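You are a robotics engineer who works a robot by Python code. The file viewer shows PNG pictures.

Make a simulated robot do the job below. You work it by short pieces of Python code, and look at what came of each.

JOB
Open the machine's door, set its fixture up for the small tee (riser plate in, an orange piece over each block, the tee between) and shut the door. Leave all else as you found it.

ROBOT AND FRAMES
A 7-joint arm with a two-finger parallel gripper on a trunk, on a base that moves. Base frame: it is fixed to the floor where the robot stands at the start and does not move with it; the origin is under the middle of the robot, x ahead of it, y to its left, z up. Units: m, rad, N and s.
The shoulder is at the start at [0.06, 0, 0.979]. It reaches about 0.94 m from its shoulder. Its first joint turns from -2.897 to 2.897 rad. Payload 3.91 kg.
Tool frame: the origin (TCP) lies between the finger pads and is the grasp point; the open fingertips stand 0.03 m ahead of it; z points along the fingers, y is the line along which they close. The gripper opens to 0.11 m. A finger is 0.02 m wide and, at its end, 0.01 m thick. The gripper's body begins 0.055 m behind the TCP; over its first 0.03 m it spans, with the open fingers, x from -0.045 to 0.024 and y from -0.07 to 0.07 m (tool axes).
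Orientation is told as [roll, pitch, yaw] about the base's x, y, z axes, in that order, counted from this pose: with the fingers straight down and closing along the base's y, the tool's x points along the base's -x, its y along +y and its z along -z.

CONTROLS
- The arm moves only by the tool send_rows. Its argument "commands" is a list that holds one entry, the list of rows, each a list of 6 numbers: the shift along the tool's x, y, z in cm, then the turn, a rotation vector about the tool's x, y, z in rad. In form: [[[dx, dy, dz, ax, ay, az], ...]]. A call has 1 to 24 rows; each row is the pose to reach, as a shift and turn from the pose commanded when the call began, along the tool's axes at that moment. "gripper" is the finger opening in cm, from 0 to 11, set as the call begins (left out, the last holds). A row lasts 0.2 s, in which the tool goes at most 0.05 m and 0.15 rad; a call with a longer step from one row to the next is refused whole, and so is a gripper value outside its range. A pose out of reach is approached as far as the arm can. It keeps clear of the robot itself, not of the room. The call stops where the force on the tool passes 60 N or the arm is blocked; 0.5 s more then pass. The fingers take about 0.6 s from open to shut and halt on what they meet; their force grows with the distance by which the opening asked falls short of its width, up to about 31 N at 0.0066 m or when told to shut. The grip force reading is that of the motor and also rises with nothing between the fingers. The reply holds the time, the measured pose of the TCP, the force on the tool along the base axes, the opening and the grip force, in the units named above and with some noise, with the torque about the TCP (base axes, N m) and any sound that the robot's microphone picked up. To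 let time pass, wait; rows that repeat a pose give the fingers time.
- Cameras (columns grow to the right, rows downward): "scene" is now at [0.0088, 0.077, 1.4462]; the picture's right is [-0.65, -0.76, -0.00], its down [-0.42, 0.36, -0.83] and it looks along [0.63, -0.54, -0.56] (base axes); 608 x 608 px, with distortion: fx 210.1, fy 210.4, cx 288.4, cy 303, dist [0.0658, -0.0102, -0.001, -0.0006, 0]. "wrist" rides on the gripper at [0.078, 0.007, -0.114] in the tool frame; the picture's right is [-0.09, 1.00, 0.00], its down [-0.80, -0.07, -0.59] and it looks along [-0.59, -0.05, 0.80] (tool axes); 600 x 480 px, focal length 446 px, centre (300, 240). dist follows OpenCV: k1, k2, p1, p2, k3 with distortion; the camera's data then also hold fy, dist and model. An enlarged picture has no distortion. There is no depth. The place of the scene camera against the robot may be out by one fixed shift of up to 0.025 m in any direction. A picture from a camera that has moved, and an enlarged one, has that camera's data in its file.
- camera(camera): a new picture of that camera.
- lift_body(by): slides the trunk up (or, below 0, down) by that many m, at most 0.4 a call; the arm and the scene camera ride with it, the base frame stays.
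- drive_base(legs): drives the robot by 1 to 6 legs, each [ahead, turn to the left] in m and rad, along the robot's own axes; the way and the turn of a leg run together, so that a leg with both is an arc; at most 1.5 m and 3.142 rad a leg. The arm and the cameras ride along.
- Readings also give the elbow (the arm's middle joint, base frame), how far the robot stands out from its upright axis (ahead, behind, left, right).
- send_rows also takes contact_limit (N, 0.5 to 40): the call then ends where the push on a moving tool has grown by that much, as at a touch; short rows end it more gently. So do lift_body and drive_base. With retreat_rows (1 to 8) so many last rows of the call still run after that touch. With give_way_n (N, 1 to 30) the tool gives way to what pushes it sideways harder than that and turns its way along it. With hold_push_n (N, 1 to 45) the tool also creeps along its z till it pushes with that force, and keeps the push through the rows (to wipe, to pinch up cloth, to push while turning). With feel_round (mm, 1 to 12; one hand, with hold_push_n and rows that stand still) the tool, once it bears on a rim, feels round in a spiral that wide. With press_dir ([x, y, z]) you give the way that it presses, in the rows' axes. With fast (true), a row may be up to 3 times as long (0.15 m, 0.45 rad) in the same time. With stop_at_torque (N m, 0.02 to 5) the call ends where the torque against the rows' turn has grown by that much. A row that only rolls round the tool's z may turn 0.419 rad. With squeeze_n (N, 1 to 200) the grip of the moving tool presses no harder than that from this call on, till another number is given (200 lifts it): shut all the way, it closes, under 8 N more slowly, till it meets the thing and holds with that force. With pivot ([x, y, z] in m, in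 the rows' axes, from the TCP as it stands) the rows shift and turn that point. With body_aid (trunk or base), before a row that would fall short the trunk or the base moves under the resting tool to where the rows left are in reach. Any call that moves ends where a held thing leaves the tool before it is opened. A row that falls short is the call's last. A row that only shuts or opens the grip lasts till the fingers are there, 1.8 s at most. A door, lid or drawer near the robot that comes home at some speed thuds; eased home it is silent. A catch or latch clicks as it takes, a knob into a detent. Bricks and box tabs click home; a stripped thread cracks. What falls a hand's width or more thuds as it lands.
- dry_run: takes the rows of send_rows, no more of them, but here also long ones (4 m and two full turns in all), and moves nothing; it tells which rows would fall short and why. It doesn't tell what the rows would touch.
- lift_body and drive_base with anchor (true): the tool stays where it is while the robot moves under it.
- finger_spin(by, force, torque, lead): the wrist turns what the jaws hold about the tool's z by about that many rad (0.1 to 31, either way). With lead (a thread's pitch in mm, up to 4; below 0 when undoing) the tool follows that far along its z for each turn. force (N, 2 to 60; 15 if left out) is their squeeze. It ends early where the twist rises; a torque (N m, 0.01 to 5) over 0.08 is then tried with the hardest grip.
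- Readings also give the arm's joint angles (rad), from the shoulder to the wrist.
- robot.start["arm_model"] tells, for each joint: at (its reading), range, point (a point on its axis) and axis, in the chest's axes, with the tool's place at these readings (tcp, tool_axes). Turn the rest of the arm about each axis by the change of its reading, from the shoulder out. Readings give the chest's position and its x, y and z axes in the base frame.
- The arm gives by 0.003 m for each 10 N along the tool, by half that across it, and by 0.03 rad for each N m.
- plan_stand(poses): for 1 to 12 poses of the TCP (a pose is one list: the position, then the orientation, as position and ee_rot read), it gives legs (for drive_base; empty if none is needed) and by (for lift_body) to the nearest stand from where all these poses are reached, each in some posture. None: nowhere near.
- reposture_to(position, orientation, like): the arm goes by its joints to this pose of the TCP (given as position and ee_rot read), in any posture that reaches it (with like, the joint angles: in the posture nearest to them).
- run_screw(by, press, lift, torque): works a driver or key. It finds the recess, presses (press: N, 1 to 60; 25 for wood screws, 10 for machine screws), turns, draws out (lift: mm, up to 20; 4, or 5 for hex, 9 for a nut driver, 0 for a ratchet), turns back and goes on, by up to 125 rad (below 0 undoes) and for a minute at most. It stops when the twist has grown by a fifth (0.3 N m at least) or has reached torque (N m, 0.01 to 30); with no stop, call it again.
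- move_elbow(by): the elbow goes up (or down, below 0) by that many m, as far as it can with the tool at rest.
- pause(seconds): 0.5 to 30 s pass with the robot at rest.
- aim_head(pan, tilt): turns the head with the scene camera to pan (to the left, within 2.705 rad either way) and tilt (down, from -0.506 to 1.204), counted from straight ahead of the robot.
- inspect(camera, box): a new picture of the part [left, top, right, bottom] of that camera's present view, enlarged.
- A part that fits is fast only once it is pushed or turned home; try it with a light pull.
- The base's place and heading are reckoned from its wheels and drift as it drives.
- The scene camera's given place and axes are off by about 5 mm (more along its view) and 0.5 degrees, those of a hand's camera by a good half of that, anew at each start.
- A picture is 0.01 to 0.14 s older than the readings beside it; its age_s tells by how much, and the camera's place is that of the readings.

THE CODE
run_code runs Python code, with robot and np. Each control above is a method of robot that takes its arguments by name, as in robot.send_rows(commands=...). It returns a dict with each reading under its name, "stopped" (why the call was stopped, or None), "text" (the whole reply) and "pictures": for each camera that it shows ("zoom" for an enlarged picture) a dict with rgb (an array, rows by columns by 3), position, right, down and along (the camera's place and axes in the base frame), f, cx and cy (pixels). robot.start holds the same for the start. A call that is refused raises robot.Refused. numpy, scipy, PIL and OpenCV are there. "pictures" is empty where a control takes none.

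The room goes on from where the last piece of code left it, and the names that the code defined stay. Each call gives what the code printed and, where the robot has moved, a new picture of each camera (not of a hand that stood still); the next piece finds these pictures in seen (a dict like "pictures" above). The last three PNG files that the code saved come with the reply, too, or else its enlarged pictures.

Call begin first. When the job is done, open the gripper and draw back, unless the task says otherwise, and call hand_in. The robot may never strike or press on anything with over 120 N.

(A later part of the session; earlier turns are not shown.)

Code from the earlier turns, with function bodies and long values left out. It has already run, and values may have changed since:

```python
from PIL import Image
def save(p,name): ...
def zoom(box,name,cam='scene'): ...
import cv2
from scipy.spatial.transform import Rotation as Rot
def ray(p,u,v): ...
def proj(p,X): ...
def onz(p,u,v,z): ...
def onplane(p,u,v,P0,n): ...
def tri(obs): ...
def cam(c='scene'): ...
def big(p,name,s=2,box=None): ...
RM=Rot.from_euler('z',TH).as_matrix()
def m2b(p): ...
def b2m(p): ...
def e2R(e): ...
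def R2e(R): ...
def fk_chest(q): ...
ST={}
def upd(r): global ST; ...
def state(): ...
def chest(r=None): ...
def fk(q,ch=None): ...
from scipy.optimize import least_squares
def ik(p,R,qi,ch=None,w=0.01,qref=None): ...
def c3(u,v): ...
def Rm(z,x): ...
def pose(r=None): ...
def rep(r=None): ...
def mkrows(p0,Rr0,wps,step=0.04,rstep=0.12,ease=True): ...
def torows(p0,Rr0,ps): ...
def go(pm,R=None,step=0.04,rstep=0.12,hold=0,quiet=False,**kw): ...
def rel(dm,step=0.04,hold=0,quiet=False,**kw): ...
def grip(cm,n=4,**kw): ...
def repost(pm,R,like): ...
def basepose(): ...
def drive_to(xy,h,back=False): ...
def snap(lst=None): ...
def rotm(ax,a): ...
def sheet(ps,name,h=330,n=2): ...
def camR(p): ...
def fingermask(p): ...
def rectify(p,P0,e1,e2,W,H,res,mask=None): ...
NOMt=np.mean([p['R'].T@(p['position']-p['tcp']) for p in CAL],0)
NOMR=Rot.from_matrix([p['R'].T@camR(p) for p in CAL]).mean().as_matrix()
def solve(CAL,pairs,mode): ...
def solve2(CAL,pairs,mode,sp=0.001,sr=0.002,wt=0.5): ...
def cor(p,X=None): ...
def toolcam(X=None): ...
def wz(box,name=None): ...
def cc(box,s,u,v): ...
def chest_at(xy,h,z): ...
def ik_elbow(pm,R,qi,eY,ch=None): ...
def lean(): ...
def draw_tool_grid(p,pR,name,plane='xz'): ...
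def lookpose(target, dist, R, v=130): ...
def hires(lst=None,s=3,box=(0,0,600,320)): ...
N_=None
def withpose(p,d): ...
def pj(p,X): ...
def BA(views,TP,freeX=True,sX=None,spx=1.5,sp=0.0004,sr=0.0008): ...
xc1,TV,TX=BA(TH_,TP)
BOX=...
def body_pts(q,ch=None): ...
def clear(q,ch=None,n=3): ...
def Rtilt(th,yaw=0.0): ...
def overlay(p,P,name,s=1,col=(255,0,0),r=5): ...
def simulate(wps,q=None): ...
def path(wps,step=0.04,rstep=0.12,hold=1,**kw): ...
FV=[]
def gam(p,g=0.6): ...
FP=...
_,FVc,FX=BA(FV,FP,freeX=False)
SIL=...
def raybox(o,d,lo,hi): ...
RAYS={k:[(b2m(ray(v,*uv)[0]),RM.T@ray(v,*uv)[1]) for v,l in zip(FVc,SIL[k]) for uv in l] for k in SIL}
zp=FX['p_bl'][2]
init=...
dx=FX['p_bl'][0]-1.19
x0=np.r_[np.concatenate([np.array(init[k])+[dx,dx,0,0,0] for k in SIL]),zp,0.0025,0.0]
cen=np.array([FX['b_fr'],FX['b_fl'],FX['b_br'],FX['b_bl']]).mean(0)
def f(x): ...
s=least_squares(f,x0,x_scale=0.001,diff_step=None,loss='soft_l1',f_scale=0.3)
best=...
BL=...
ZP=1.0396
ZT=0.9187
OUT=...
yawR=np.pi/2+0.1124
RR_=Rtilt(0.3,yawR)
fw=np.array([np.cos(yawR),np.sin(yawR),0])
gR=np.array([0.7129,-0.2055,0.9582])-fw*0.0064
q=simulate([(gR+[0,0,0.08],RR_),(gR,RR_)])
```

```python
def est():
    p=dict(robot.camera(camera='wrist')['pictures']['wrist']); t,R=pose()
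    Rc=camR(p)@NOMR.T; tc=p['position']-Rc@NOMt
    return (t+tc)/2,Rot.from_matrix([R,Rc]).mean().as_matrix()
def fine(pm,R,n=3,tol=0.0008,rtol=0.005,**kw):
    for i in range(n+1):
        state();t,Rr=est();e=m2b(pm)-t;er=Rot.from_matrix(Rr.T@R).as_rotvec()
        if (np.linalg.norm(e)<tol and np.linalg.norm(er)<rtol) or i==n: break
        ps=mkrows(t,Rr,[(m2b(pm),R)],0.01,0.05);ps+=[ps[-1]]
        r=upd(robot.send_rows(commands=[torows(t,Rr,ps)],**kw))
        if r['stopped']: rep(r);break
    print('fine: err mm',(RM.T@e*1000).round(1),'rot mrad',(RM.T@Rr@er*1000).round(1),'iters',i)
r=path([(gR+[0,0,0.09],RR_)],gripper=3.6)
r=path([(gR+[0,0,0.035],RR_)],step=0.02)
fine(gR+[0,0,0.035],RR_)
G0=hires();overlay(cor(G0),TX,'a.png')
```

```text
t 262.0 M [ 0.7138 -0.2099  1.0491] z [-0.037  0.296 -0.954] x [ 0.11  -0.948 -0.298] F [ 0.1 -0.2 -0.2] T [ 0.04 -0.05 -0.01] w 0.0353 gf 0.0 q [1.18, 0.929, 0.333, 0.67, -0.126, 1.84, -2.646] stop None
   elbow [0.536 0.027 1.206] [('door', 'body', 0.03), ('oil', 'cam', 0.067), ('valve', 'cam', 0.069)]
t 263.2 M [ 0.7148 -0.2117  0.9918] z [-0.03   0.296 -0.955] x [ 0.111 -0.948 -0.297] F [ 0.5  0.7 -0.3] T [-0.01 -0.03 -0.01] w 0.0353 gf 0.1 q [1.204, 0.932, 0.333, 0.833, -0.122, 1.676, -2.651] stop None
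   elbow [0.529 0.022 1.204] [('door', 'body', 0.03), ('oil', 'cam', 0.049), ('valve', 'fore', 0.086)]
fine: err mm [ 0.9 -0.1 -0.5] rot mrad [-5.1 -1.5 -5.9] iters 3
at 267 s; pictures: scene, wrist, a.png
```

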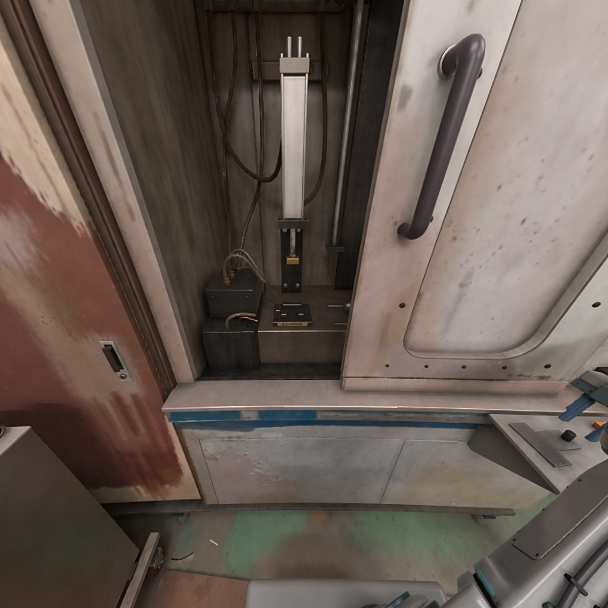

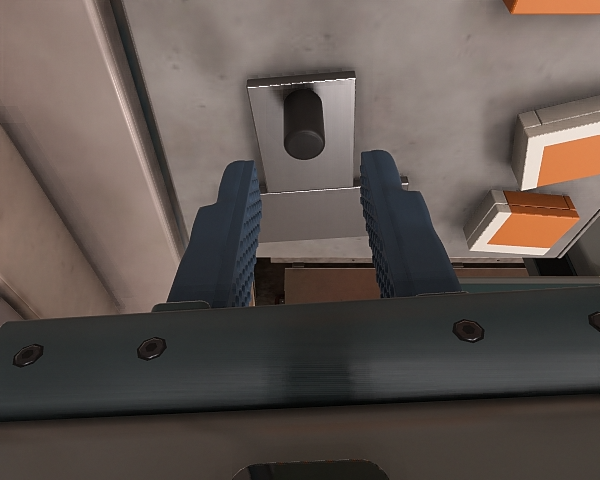

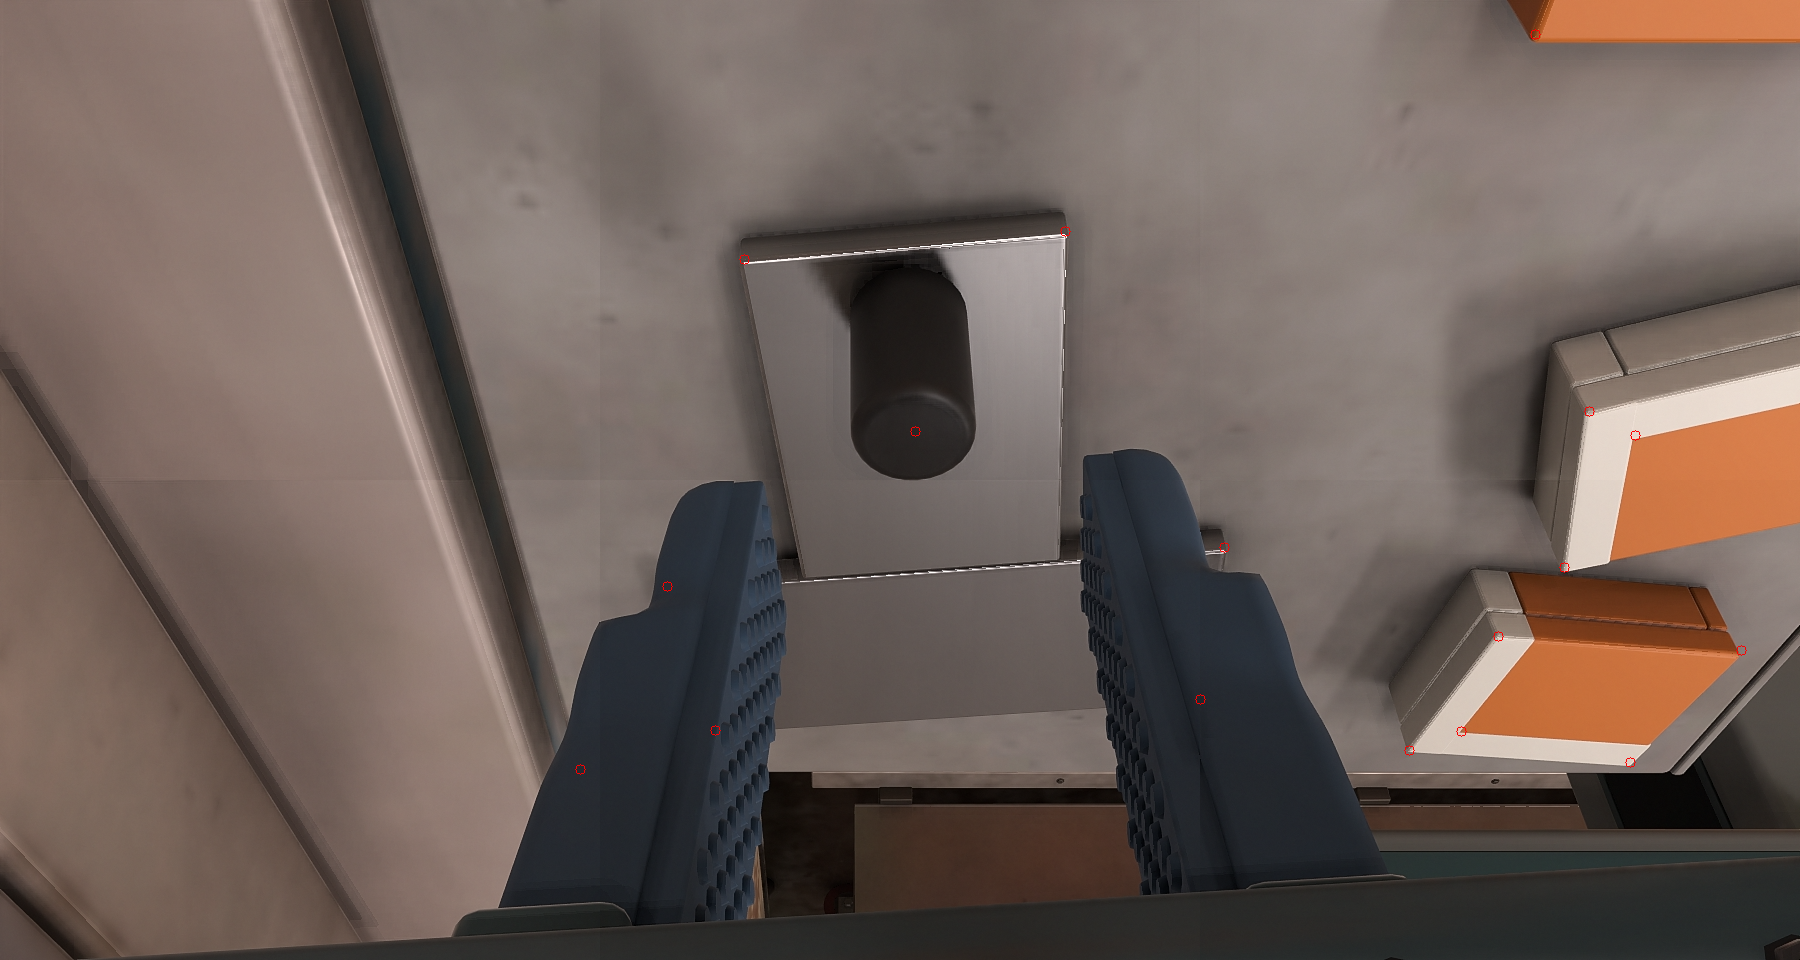

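```python
r=go(gR,RR_,step=0.008,contact_limit=5,hold=1)
fine(gR,RR_,n=1,contact_limit=5)
r=grip(0,5,squeeze_n=200)
G1=hires()
r=rel([0,0,0.02],step=0.005,hold=3)
r=upd(robot.pause(seconds=1.5));rep(r)
G2=hires()
Image.fromarray(np.vstack([G1['rgb'][250:950,400:1400],G2['rgb'][250:950,400:1400]])).save('a.png')
```

```text
t 269.2 M [ 0.7129 -0.2113  0.9583] z [-0.035  0.293 -0.955] x [ 0.103 -0.95  -0.296] F [-0.1  0.5 -1.1] T [ 0.   -0.01 -0.02] w 0.0353 gf 0.0 q [1.211, 0.944, 0.328, 0.901, -0.129, 1.593, -2.648] stop None
fine: err mm [ 0.1  0.1 -0.4] rot mrad [ 1.9 -0.4  3.4] iters 1
t 272.2 M [ 0.7138 -0.2127  0.96  ] z [-0.036  0.292 -0.956] x [ 0.113 -0.949 -0.295] F [0.  0.5 0.2] T [-0.13 -0.01 -0.01] w 0.0154 gf 31.3 q [1.21, 0.951, 0.328, 0.89, -0.133, 1.599, -2.656] stop None
   > mean force: [-0.14, -0.06, 0.45]
t 274.4 M [ 0.714  -0.2126  0.979 ] z [-0.036  0.292 -0.956] x [ 0.113 -0.949 -0.295] F [-0.4  0.3 -2.9] T [-0.17 -0.05  0.01] w 0.0154 gf 31.0 q [1.204, 0.941, 0.33, 0.85, -0.129, 1.648, -2.655] stop None
   > mean force: [-0.18, -0.34, -2.97]
t 275.9 M [ 0.714  -0.2126  0.979 ] z [-0.036  0.292 -0.956] x [ 0.113 -0.949 -0.295] F [-0.3 -0.6 -2.7] T [-0.16 -0.05  0.  ] w 0.0154 gf 31.1 q [1.204, 0.939, 0.33, 0.852, -0.129, 1.648, -2.655] stop None
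   > mean force: [0.21, -0.02, -3.3]
at 276 s; pictures: scene, wrist, a.png
```

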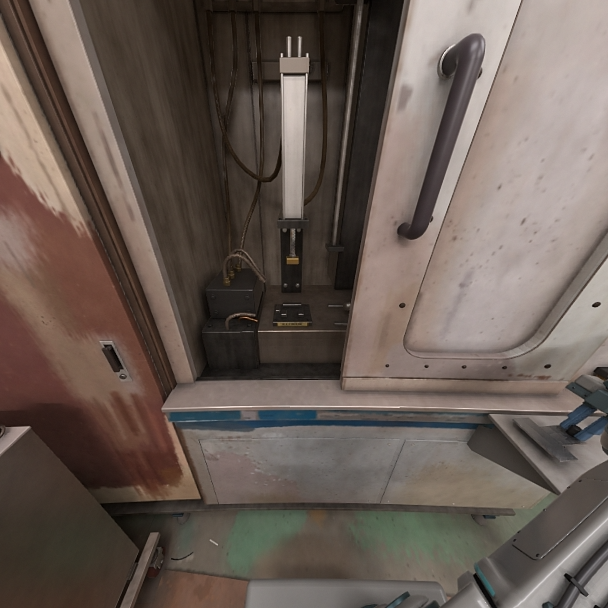

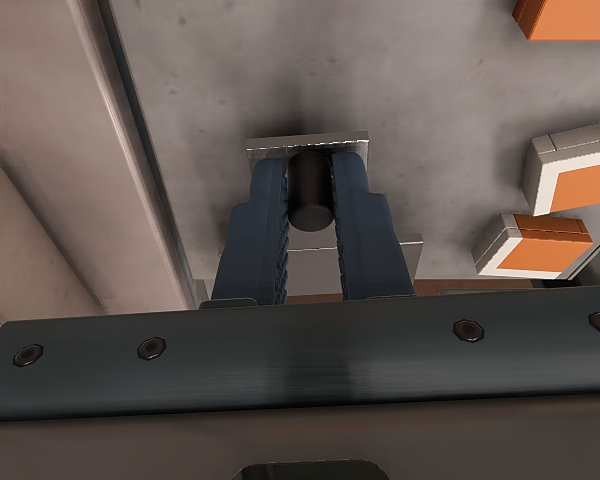

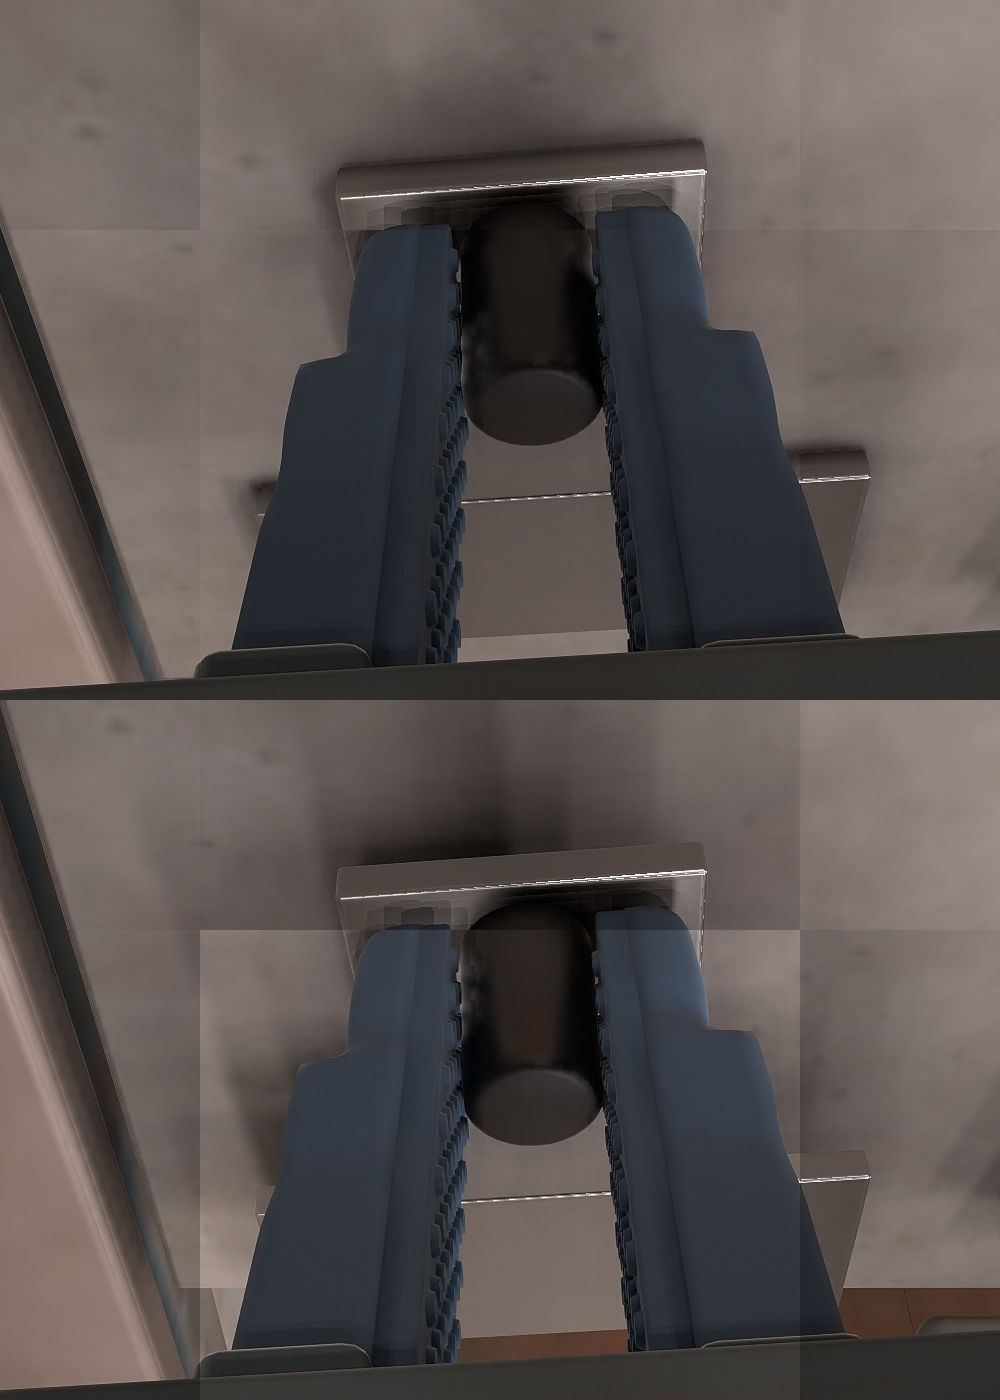

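```python
def Rz(a): return Rot.from_euler('z',a).as_matrix()
def local(keys,org,yaw): return {k:Rz(-yaw)@(TX[k]-org) for k in keys}
RL=local([k for k in TX if k[0]=='R'],np.array([0.7129,-0.2055,ZT]),yawR)
for k,v in RL.items(): print(k,(v*1000).round(1))
def toolview(p):
    tc=toolcam(); q=dict(p); q.update({k:tc[k] for k in('position','right','down','along')}); return q
def fit_in_hand(p,L,obs,org,yaw,st=0.001,sr=0.006):
    # prior: part standing level at org/yaw (machine frame) when picture p was taken
    c=cor(p); Rt_=camR(c)@camR(toolcam()).T; tt=c['position']-Rt_@toolcam()['position']
    R0_=Rt_.T@RM@Rz(yaw); t0=Rt_.T@(m2b(org)-tt); tv=toolview(p)
    P=np.array([L[k] for k in obs]);U=np.array(list(obs.values()),float)
    def un(x): return R0_@Rot.from_rotvec(x[:3]).as_matrix(),t0+R0_@x[3:]
    def f(x):
        R,t=un(x);return np.r_[((pj(tv,P@R.T+t)-U)/2).ravel(),x[0]/sr,x[1]/sr,x[2]/0.05,x[3]/st,x[4]/(3*st),x[5]/st]
    s=least_squares(f,np.zeros(6),x_scale=[.01]*3+[.001]*3)
    print('in hand: d rot mrad, mm',(s.x*1000).round(1),'res px',(s.fun[:-6]*2).round(1))
    return un(s.x)
HR=fit_in_hand(G1,RL,{'R_sb':(740,447),'R_sf':(1107,421),'R_fr':(1271,728),'R_br':(657,764),'R_k':(938,655)},np.array([0.7129,-0.2055,ZT]),yawR)
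def tool_for(H,org,yaw,Rextra=None):
    Ro=RM@Rz(yaw) if Rextra is None else RM@Rextra@Rz(yaw)
    R=Ro@H[0].T; return b2m(m2b(org)-R@H[1]),R
print(tool_for(HR,[1.0615,0.4487,ZP],-0.002))
r=rel([0,0,0.12],step=0.02)
r=path([([0.60,-0.08,1.14],Rtilt(0.3,0.5))],step=0.025,rstep=0.08)
IN=[([0.63,0.20,1.16],Rtilt(0.3,0.0)),([0.68,0.46,1.16],Rtilt(0.3)),([0.88,0.455,1.14],Rtilt(0.3))]
simulate(IN+[tool_for(HR,[1.0615,0.4487,ZP+0.04],-0.002)])
r=path(IN[:2],step=0.025,rstep=0.08)
```

```text
R_fl [93.  48.6  6. ]
R_fr [51.6 48.5  5.8]
R_bl [ 93.  -44.5   6. ]
R_br [ 51.6 -44.8   5.7]
R_sf [-10.4  20.8   5.8]
R_sb [-10.3 -20.9   6. ]
R_k [ 0.   0.  29.7]
in hand: d rot mrad, mm [ 1.8 -0.4 -4.3 -0.3  1.   0.9] res px [ 2.2  1.9 -0.1 -0.1  0.4 -0.8 -1.2  0.1 -1.4 -1.3]
(array([1.0552, 0.4484, 1.0789]), array([[-0.9049,  0.3232,  0.2771],
       [ 0.3089,  0.9463, -0.0951],
       [-0.2929, -0.0005, -0.9561]]))
t 278.4 M [ 0.7151 -0.2123  1.0925] z [-0.03   0.29  -0.957] x [ 0.105 -0.951 -0.292] F [-0.3 -0.4 -2.9] T [-0.15  0.    0.01] w 0.0154 gf 31.0 q [1.108, 0.976, 0.162, 0.435, -0.005, 2.004, -2.688] stop None
   > out of reach, approached as far as the arm can: row 7 (row 7: joint 6 at its end (1 is at the shoulder); short by 0.008 m and 0.0 rad)
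t 282.0 M [ 0.5966 -0.0814  1.1377] z [ 0.257  0.147 -0.955] x [-0.838 -0.458 -0.296] F [-0.7  0.2 -3.5] T [-0.06  0.15 -0.04] w 0.0154 gf 31.2 q [1.25, 0.185, 0.003, 1.621, 0.297, 1.407, -1.812] stop None
   elbow [0.433 0.222 1.377] [('door', 'body', 0.167), ('handle', 'elbow', 0.251), ('tray', 'body', 0.259)]
sim end q [ 2.41 -0.95  1.76  0.98  1.02  1.48 -0.26] worst (('hose', 'body', 0.035), array([1.055, 0.448, 1.119]))
t 288.3 M [0.6809 0.4621 1.1587] z [ 0.298  0.002 -0.954] x [-0.954  0.    -0.298] F [ 0.1  0.1 -4.2] T [0.03 0.16 0.  ] w 0.0154 gf 31.2 q [1.152, -0.927, 0.794, 2.091, 0.757, 1.492, -0.468] stop None
   elbow [0.31  0.596 1.257] [('door', 'body', 0.148), ('handle', 'body', 0.202), ('jamb', 'body', 0.268)]
at 288 s; pictures: scene, wrist
```

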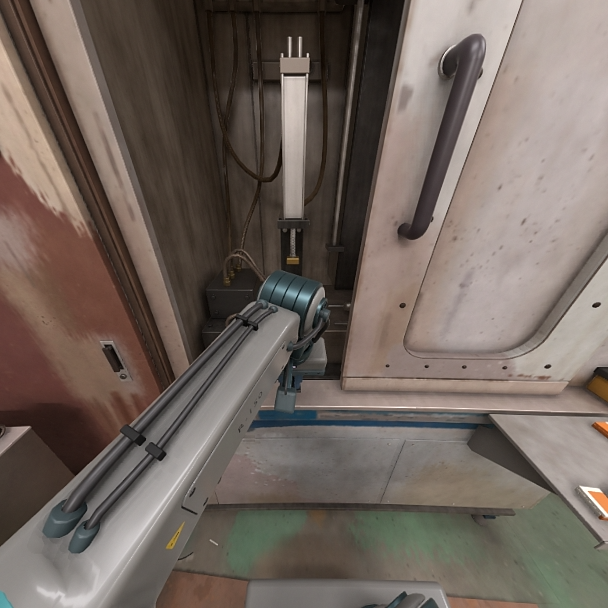

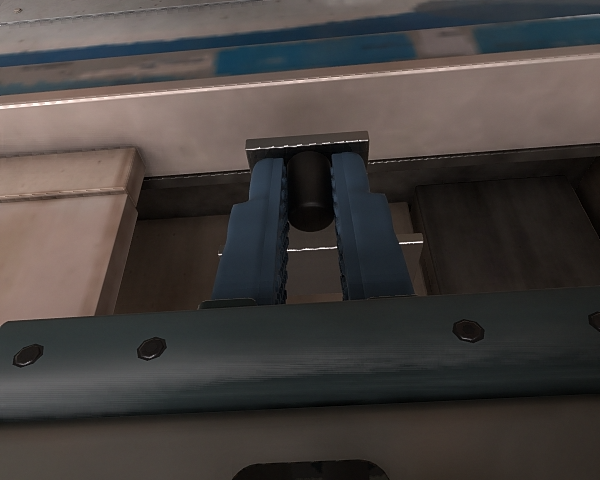

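```python
RT=np.array([1.0615,0.4487,ZP]);FY=-0.002
r=path([IN[2]],step=0.025)
r=upd(robot.move_elbow(by=0.06));rep(r)
pm,R=tool_for(HR,RT+[0,0,0.045],FY);r=path([(pm,R)],step=0.02)
pm,R=tool_for(HR,RT+[0,0,0.021],FY);r=go(pm,R,step=0.008,contact_limit=4,hold=1);fine(pm,R,n=2,contact_limit=4)
def drawbox(im,p,lo,hi,col,T=None):
    C=np.array([[x,y,z] for x in(lo[0],hi[0]) for y in(lo[1],hi[1]) for z in(lo[2],hi[2])])
    W=np.array([m2b(c) for c in C]) if T is None else C@T[0].T+T[1]
    U=(pj(p,W)*16).round().astype(int)
    for i in range(8):
        for b in(1,2,4):
            if not i&b: cv2.line(im,tuple(map(int,U[i])),tuple(map(int,U[i|b])),col,1,cv2.LINE_AA,4)
def fixov(c,name,extra=None,crop=None,g=0.6,blocks=True):
    im=gam(c,g)['rgb'].copy()
    if blocks:
        for k,a in BL.items(): drawbox(im,c,[a[0],a[2],ZP],[a[1],a[3],ZP+a[4]],(0,255,0))
    for k,v in FX.items():
        u=pj(c,m2b(v))[0];cv2.circle(im,(int(round(u[0])),int(round(u[1]))),6,(255,0,0),1)
    if extra: extra(im)
    if crop: im=im[crop[1]:crop[3],crop[0]:crop[2]]
    Image.fromarray(im).save(name)
P1=hires();fixov(cor(P1),'a.png')
```

```text
t 290.8 M [0.8784 0.4571 1.141 ] z [ 0.296 -0.006 -0.955] x [-0.955 -0.004 -0.296] F [ 0.1  0.6 -2.2] T [-0.02  0.14 -0.02] w 0.0154 gf 31.1 q [1.763, -0.773, 1.375, 1.669, 0.871, 1.356, -0.415] stop None
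   elbow [0.487 0.57  1.283] [('door', 'body', 0.087), ('lbox', 'body', 0.15), ('handle', 'wrist', 0.156)]
t 292.0 M [0.8781 0.4574 1.1409] z [ 0.297 -0.008 -0.955] x [-0.955 -0.007 -0.297] F [ 0.1 -0.3 -2.6] T [-0.02  0.14 -0.03] w 0.0154 gf 31.7 q [1.731, -0.492, 1.63, 1.669, 0.538, 1.159, -0.171] stop None
t 293.2 M [0.9275 0.4527 1.1409] z [ 0.304 -0.003 -0.953] x [-0.953 -0.002 -0.304] F [-0.   0.3  0.3] T [ 0.02  0.02 -0.02] w 0.0003 gf 24.5 q [1.972, -0.571, 1.78, 1.508, 0.616, 1.21, -0.209] stop stopped in row 4: the held thing left the tool; the commanded pose is now the measured one
   > heard: thud
   > stopped in row 4: the held thing left the tool; the commanded pose is now the measured one
   elbow [0.516 0.504 1.32 ] [('door', 'body', 0.084), ('lbox', 'body', 0.127), ('hose_b', 'body', 0.13)]
t 299.1 M [1.0554 0.4493 1.0981] z [ 0.289 -0.003 -0.957] x [-0.957 -0.013 -0.289] F [0.1 0.  1. ] T [-0.03  0.01  0.  ] w 0.0003 gf 23.9 q [2.433, -0.86, 2.005, 1.031, 0.813, 1.344, -0.206] stop None
fine: err mm [0.3 0.8 1. ] rot mrad [2.  0.1 3. ] iters 2
at 303 s; pictures: scene, wrist, a.png
```

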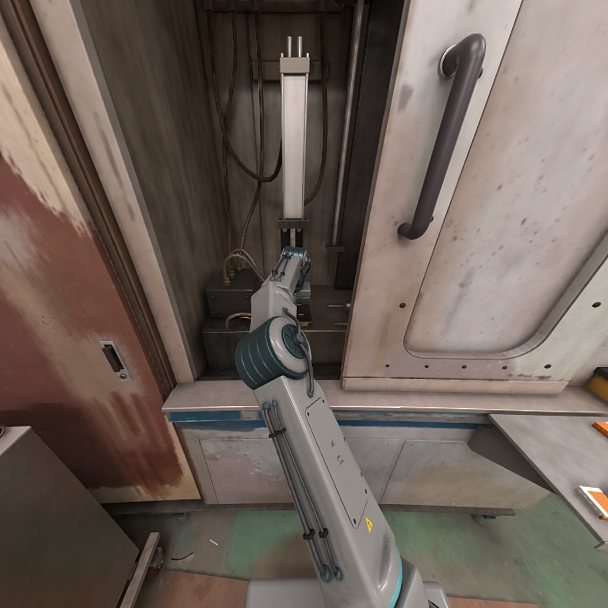

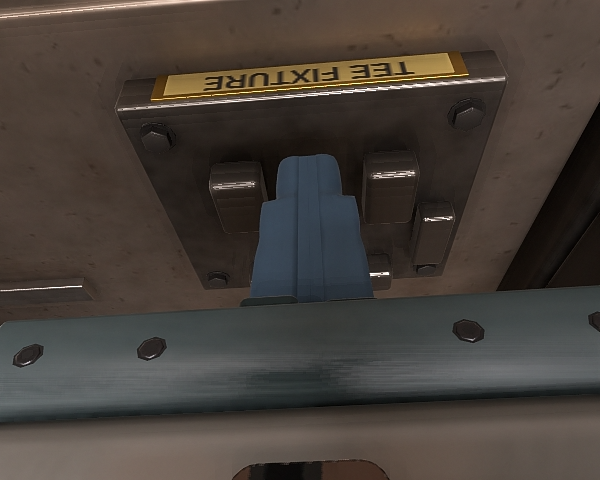

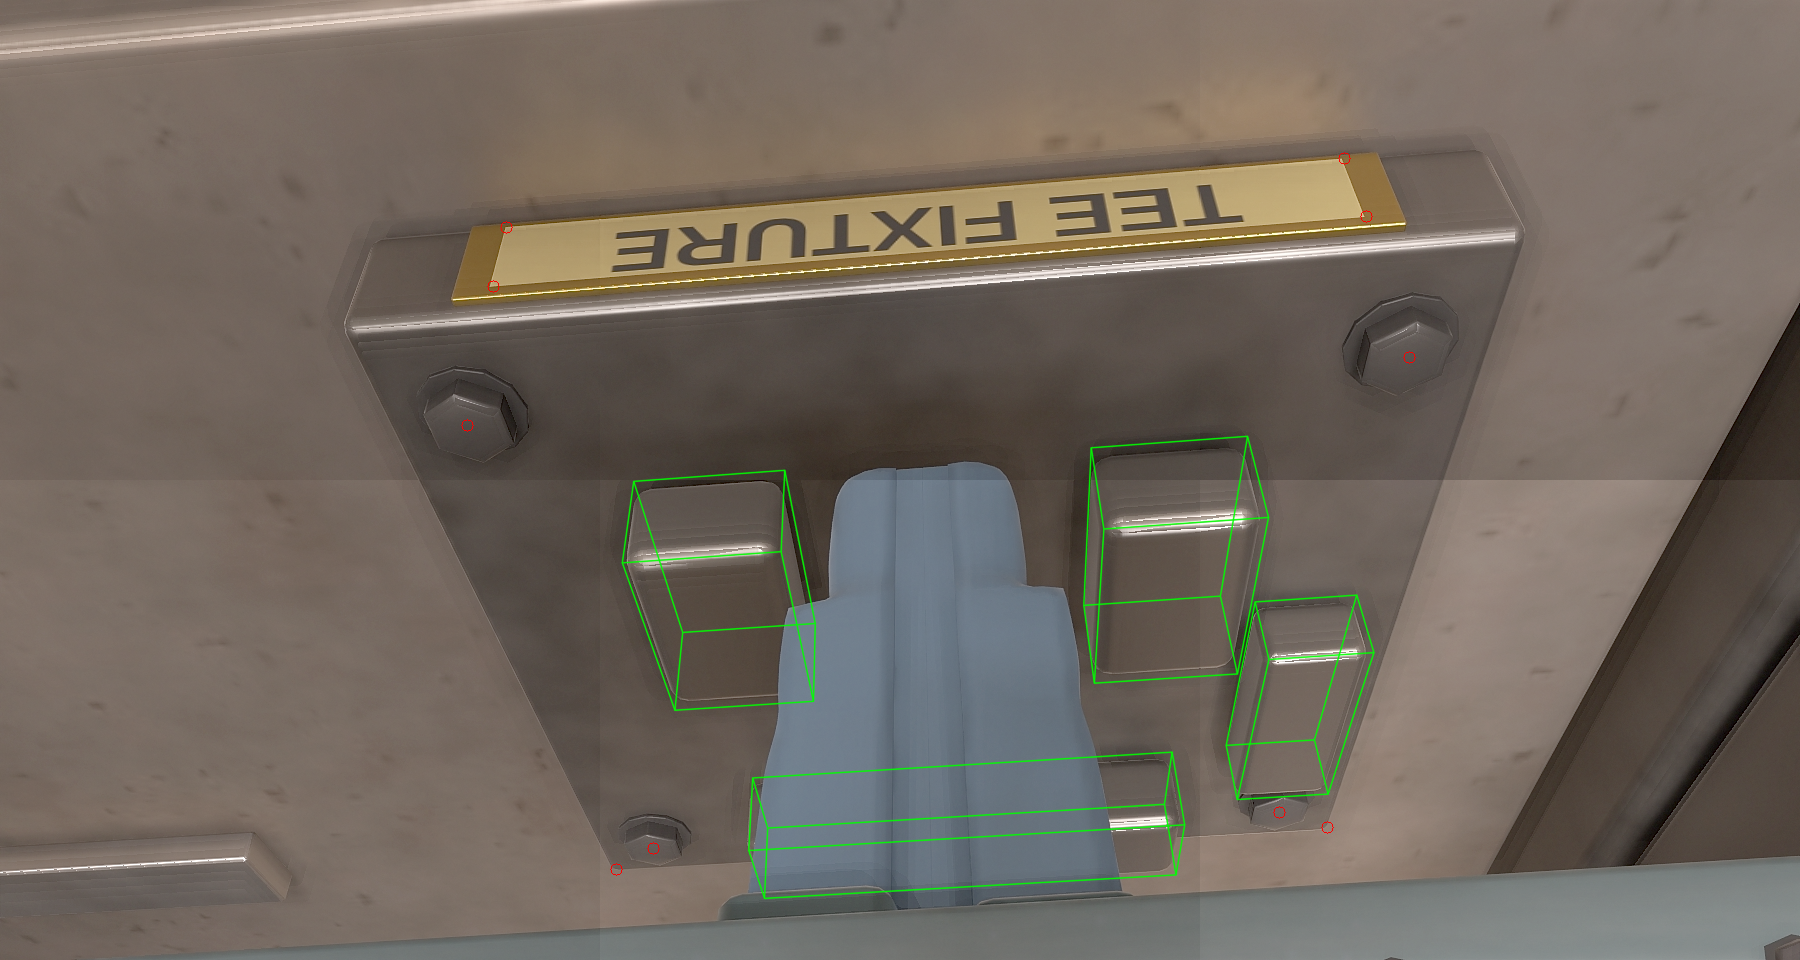

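```python
r=path([([1.0,0.45,1.14],Rtilt(0.3)),([0.88,0.455,1.17],Rtilt(0.1))],step=0.025,gripper=11)
P2=hires();save(gam(P2),'a.png')
```

```text
t 305.0 M [0.8786 0.454  1.1696] z [ 0.106 -0.001 -0.994] x [-0.994  0.003 -0.106] F [ 0.5 -0.3 -0.4] T [-0.03  0.01 -0.02] w 0.1094 gf 0.1 q [1.962, -0.529, 1.765, 1.436, 0.534, 1.487, -0.159] stop None
   elbow [0.511 0.49  1.335] [('door', 'body', 0.083), ('handle', 'wrist', 0.143), ('lbox', 'body', 0.161)]
at 305 s; pictures: scene, wrist, a.png
```

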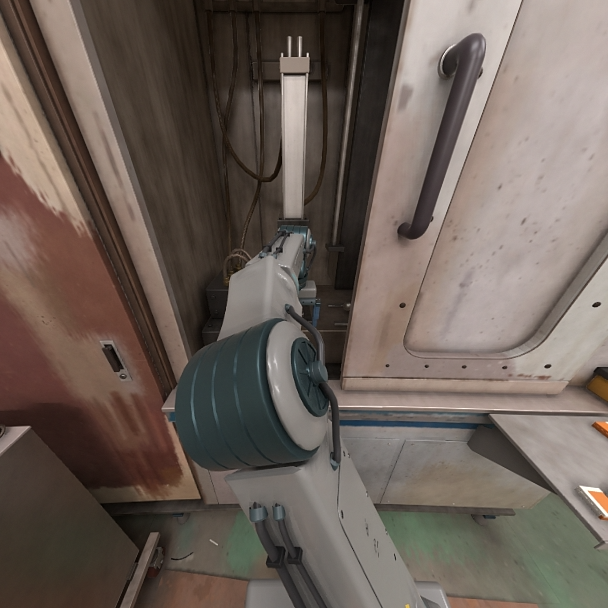

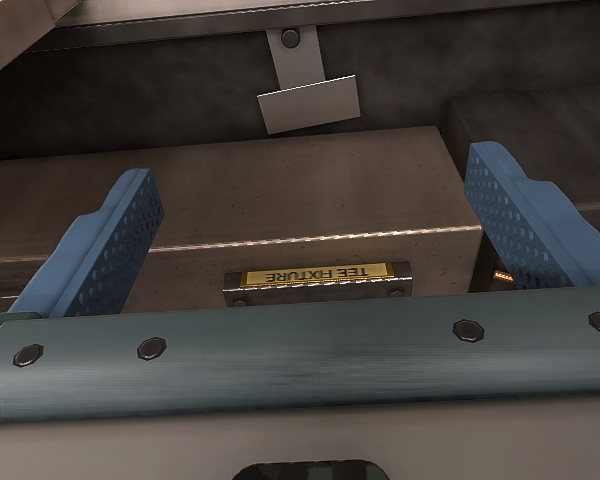

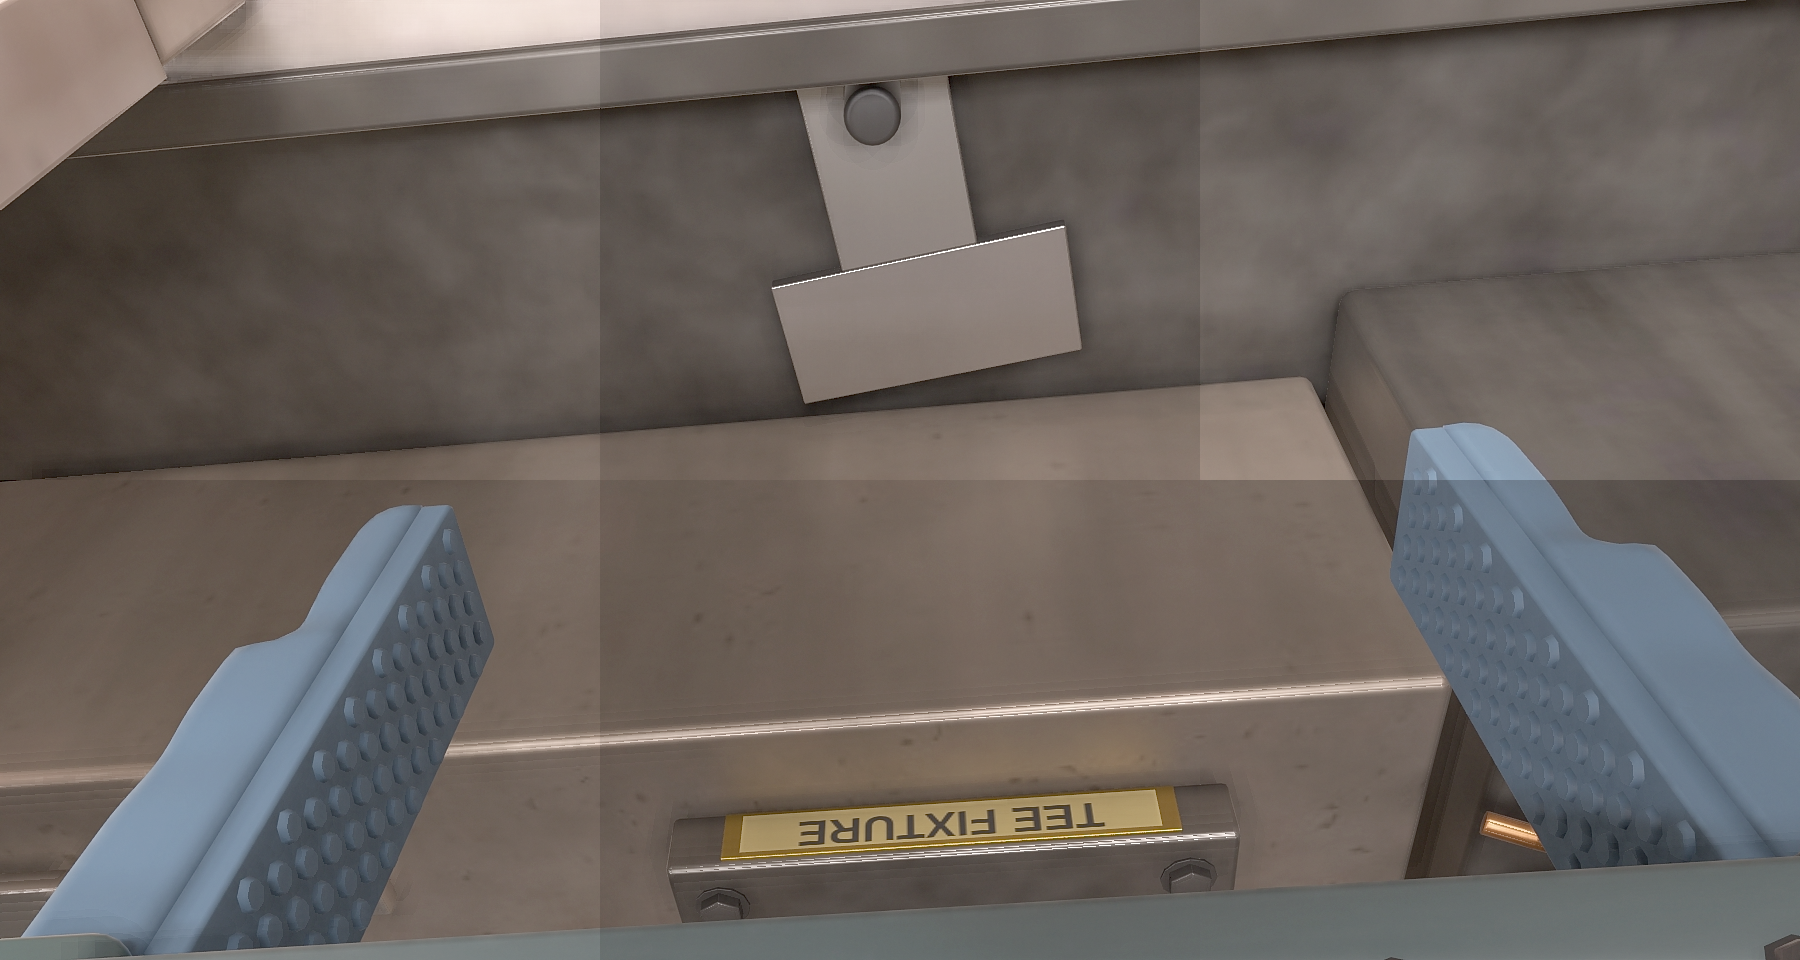

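```python
class Halt(Exception): pass
def chk(r):
    if r['stopped'] or 'out of reach' in r['text']: raise Halt(r['stopped'] or 'out of reach')
    return r
chk(upd(robot.lift_body(by=0.15,anchor=True)));rep();print(ST['chest position'])
TRV=[P2]
chk(path([([0.94,0.46,1.10],Rtilt(-0.1))],step=0.025));p=hires(TRV);save(gam(p),'a.png')
chk(path([([0.93,0.46,1.10],Rtilt(0.0,np.pi/2))],step=0.025));p=hires(TRV);save(gam(p),'b.png')
```

```text
t 308.2 M [0.8801 0.4547 1.1679] z [ 0.104 -0.001 -0.995] x [-0.995  0.003 -0.104] F [-0.5  0.9  0.6] T [-0.03  0.01  0.02] w 0.1094 gf 0.0 q [1.974, -0.62, 1.887, 1.763, 0.654, 1.133, -0.271] stop None
[0.4286, 0.1932, 1.1568]
t 309.5 M [0.9398 0.4587 1.0999] z [-0.104 -0.004 -0.995] x [-0.995 -0.006  0.104] F [-0.2  0.2  0.4] T [ 0.01 -0.03  0.05] w 0.1094 gf 0.0 q [2.288, -0.878, 2.089, 1.452, 0.744, 1.361, -0.279] stop None
   elbow [0.628 0.528 1.382] [('lbox', 'body', 0.072), ('hose_b', 'body', 0.091), ('door', 'body', 0.091)]
t 313.4 M [0.928  0.4597 1.1015] z [-0.    -0.001 -1.   ] x [-0.003 -1.     0.001] F [-0.3 -0.5  0.2] T [ 0.01 -0.01  0.01] w 0.1094 gf 0.1 q [2.271, -0.744, 2.203, 1.59, 0.642, 1.145, -1.792] stop None
   elbow [0.603 0.509 1.422] [('door', 'cam', 0.046), ('lbox', 'body', 0.094), ('hose_b', 'body', 0.105)]
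at 314 s; pictures: scene, wrist, a.png, b.png
```

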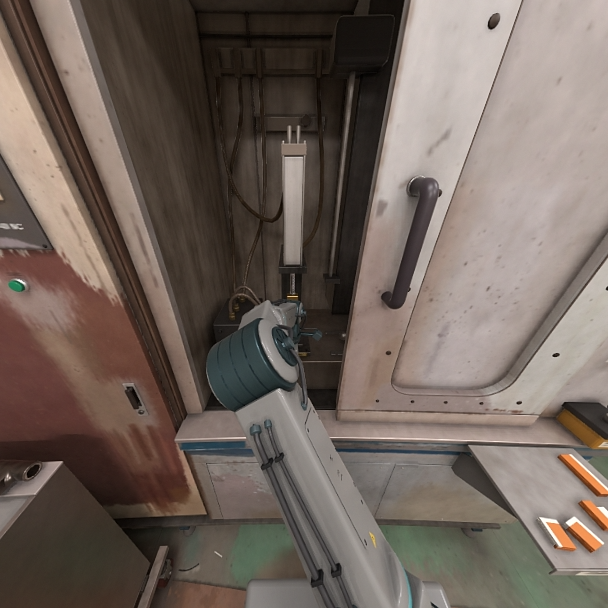

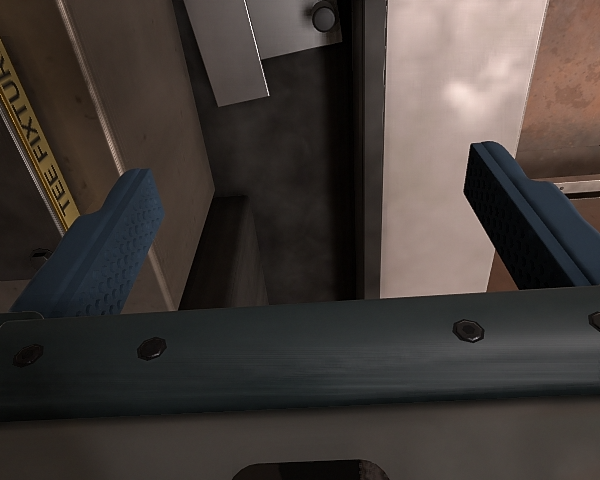

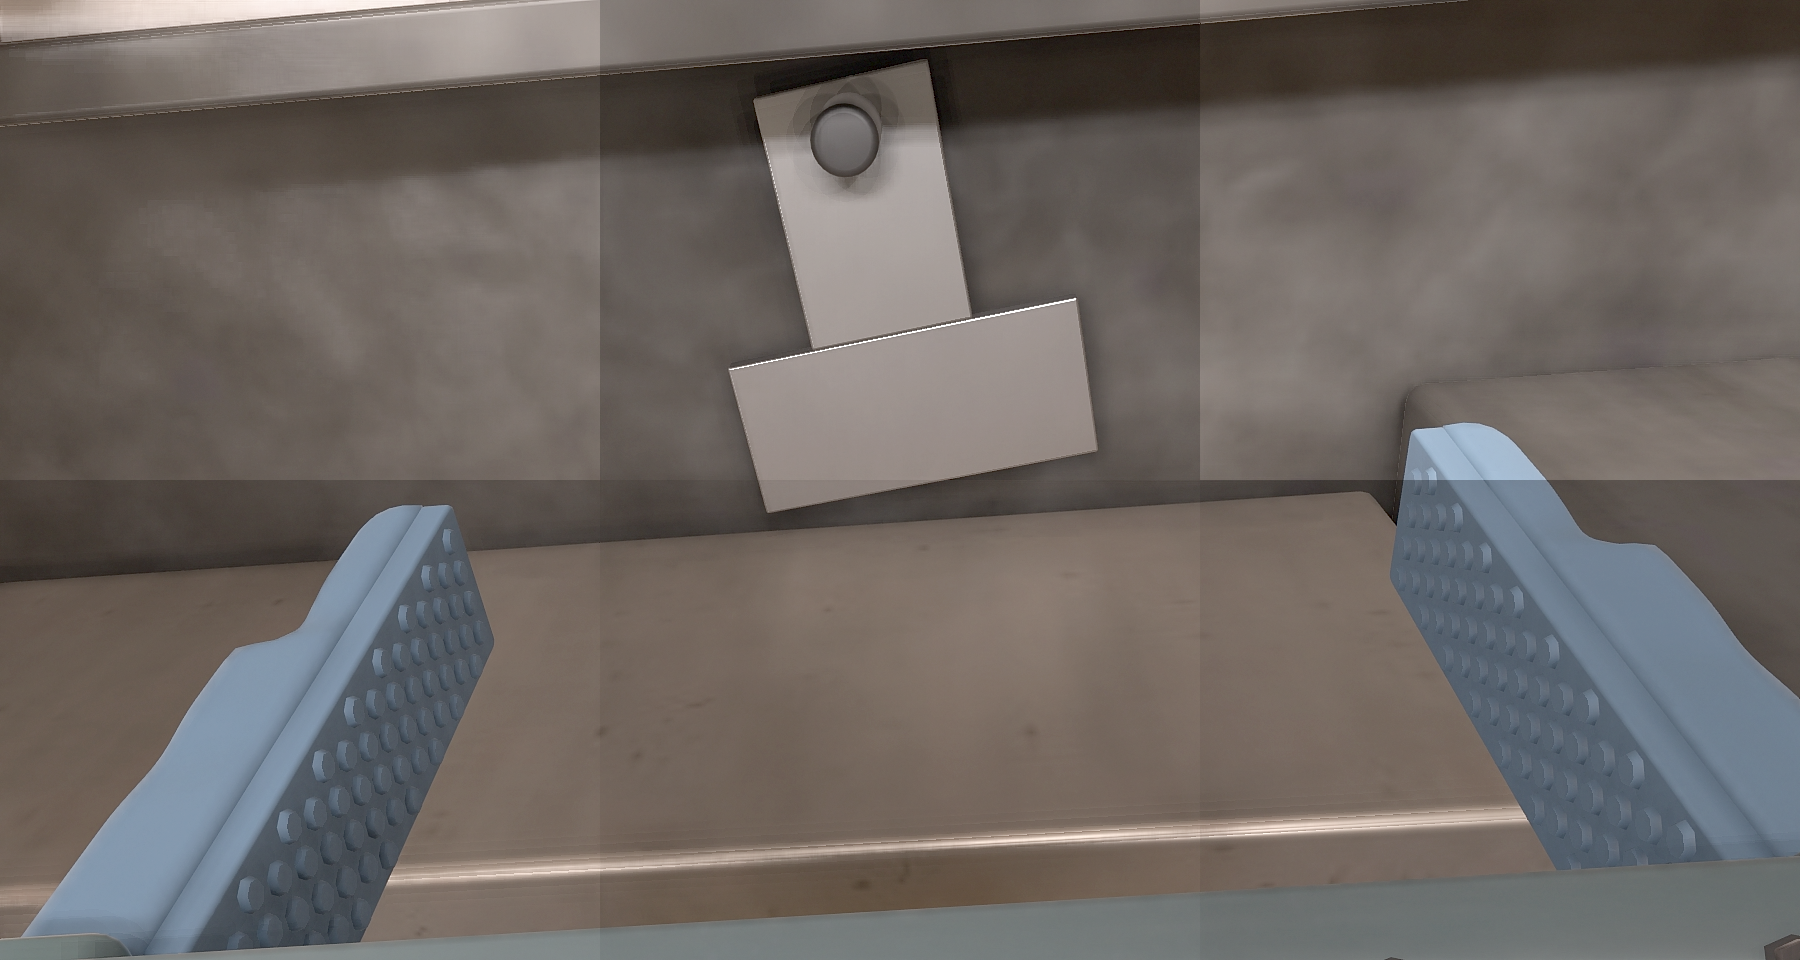

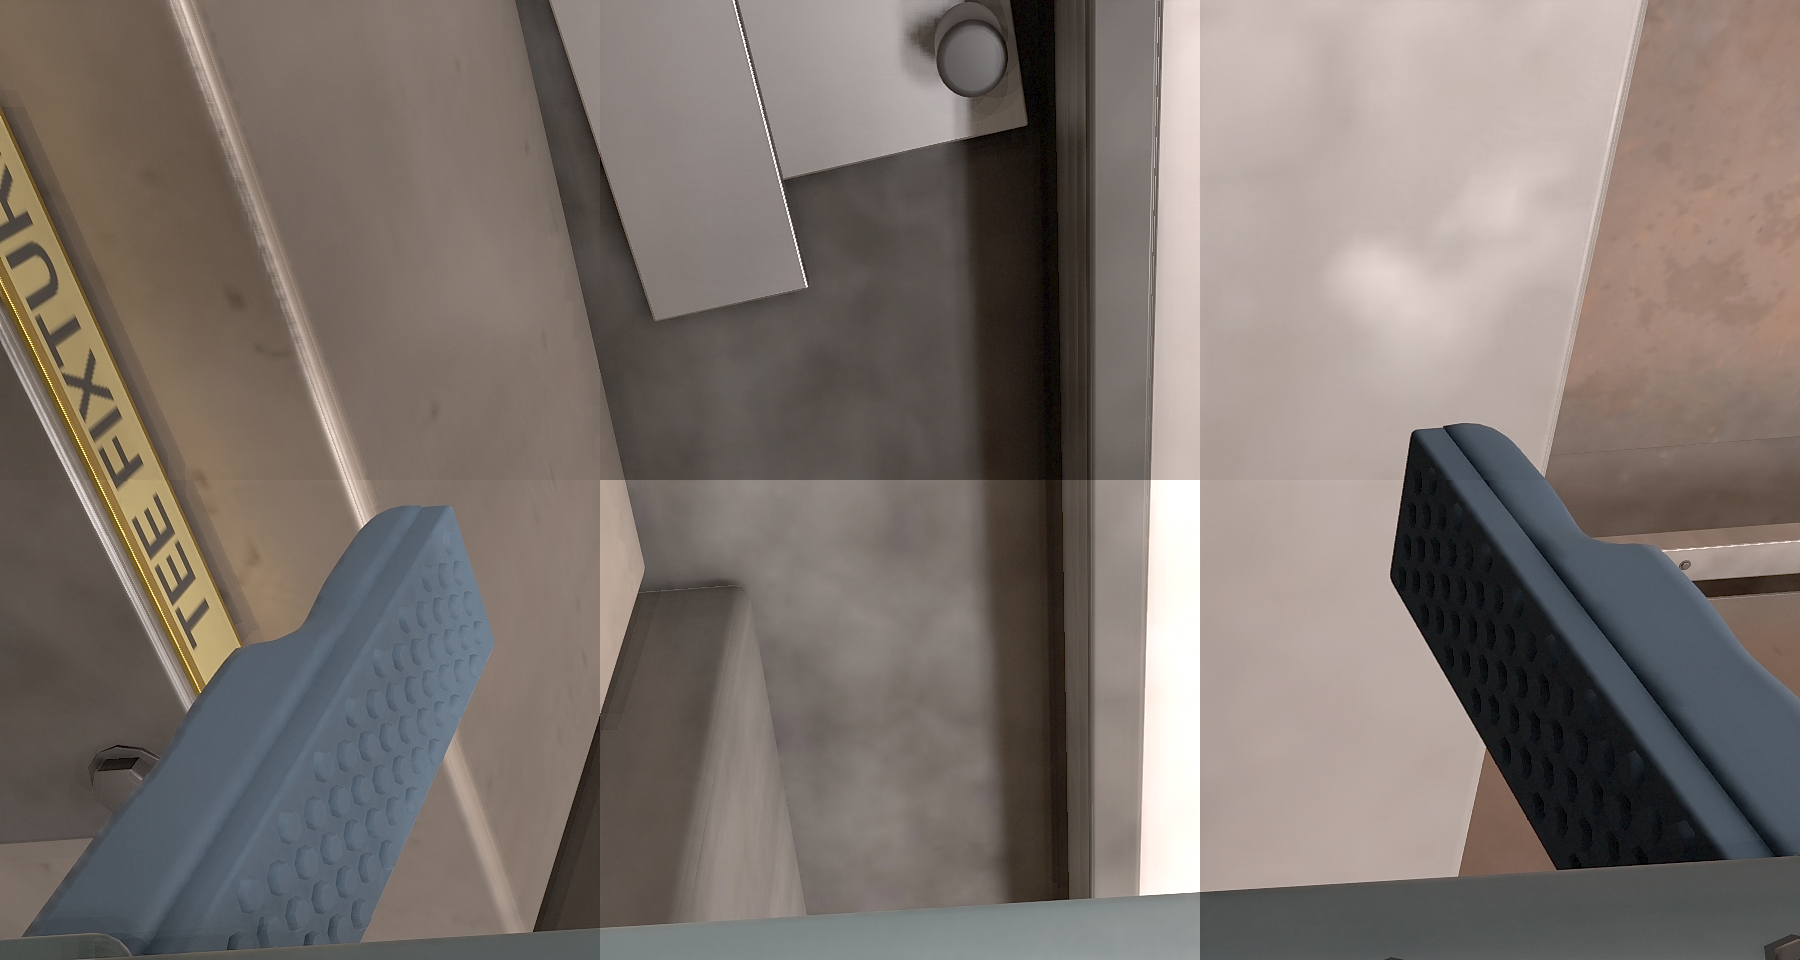

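```python
TP2={'R_fl':[(1081,348),(1097,450),(655,320)],'R_fr':[(1065,227),(1077,299),(807,287)],'R_bl':[(805,403),(767,512),N_],'R_br':[(772,288),(729,370),N_],'R_sf':[N_,(928,59),(1027,125)],'R_k':[(872,118),(844,142),(972,60)],'tbl':[(1308,378),(1368,492),(644,570)]}
_,TVc,X2=BA(TRV,TP2,freeX=False)
for k,v in X2.items(): print(k,(v*1000).round(1))
def fit2d(L,X):
    ks=[k for k in X if k in L];A=np.array([L[k] for k in ks]);B=np.array([X[k] for k in ks])
    s=least_squares(lambda x:(A@Rz(x[3]).T+x[:3]-B).ravel()*1000,np.r_[B.mean(0),0],x_scale=[.001,.001,.001,.01]);print('fit',s.x,abs(s.fun).max());return s.x[:3],s.x[3]
oR,yR=fit2d(RL,X2)
# sill inner top edge: line in view 0/1 (along Y) and view 2
def line_tri(obs):
    # edge parallel to machine Y: intersect planes in the XZ plane
    A=[];b=[]
    for p,u,v in obs:
        o,d=ray(p,u,v);o=b2m(o);d=RM.T@d;n=np.array([d[2],-d[0]]);n/=np.linalg.norm(n);A.append(n);b.append(n@o[[0,2]])
    x=np.linalg.lstsq(np.array(A),np.array(b),rcond=None)[0];return x,np.array(A)@x-b
print('sill inner',line_tri([(TVc[0],870,83),(TVc[1],850,53),(TVc[2],1094,100),(TVc[2],1093,600)]))
print('ledge inner',line_tri([(TVc[0],870,17),(TVc[1],300,21),(TVc[2],1158,100),(TVc[2],1147,600)]))
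print('wall foot',b2m(onz(TVc[2],1057,100,oR[2])))
print('table front',line_tri([(TVc[0],900,718),(TVc[1],900,850),(TVc[2],270,260)]))
print('door corner',b2m(onz(TVc[0],166,80,0.921)))
```

```text
xc [ 0.0014 -0.0006 -0.0026 -0.004  -0.001   0.0028] rms px 0.3186359045734377
[[ 0.  -0.1  0.   0.1  0.  -0.1]
 [ 0.1  0.2  0.  -0.2  0.1  0. ]
 [-0.1 -0.1 -0.   0.1 -0.1  0. ]]
R_fl [1000.6  501.4  864.3]
R_fr [959.4 496.4 864.6]
R_bl [1011.3  408.7  865.6]
R_br [971.3 403.5 863. ]
R_sf [900.8 462.  864. ]
R_k [914.1 441.7 889.4]
tbl [1019.6  577.4  862. ]
fit [0.914  0.442  0.8587 0.1195] 1.3545023698232628
sill inner (array([0.8927, 0.931 ]), array([-0.0003,  0.0007, -0.0006,  0.0002]))
ledge inner (array([0.8792, 0.9269]), array([-0.0001,  0.0003, -0.0001, -0.0001]))
wall foot [0.893  0.4582 0.8587]
table front (array([1.0217, 1.0152]), array([-0.0001,  0.0001, -0.    ]))
door corner [0.8789 0.2713 0.921 ]
at 314 s; pictures: none, as the robot has not moved
```

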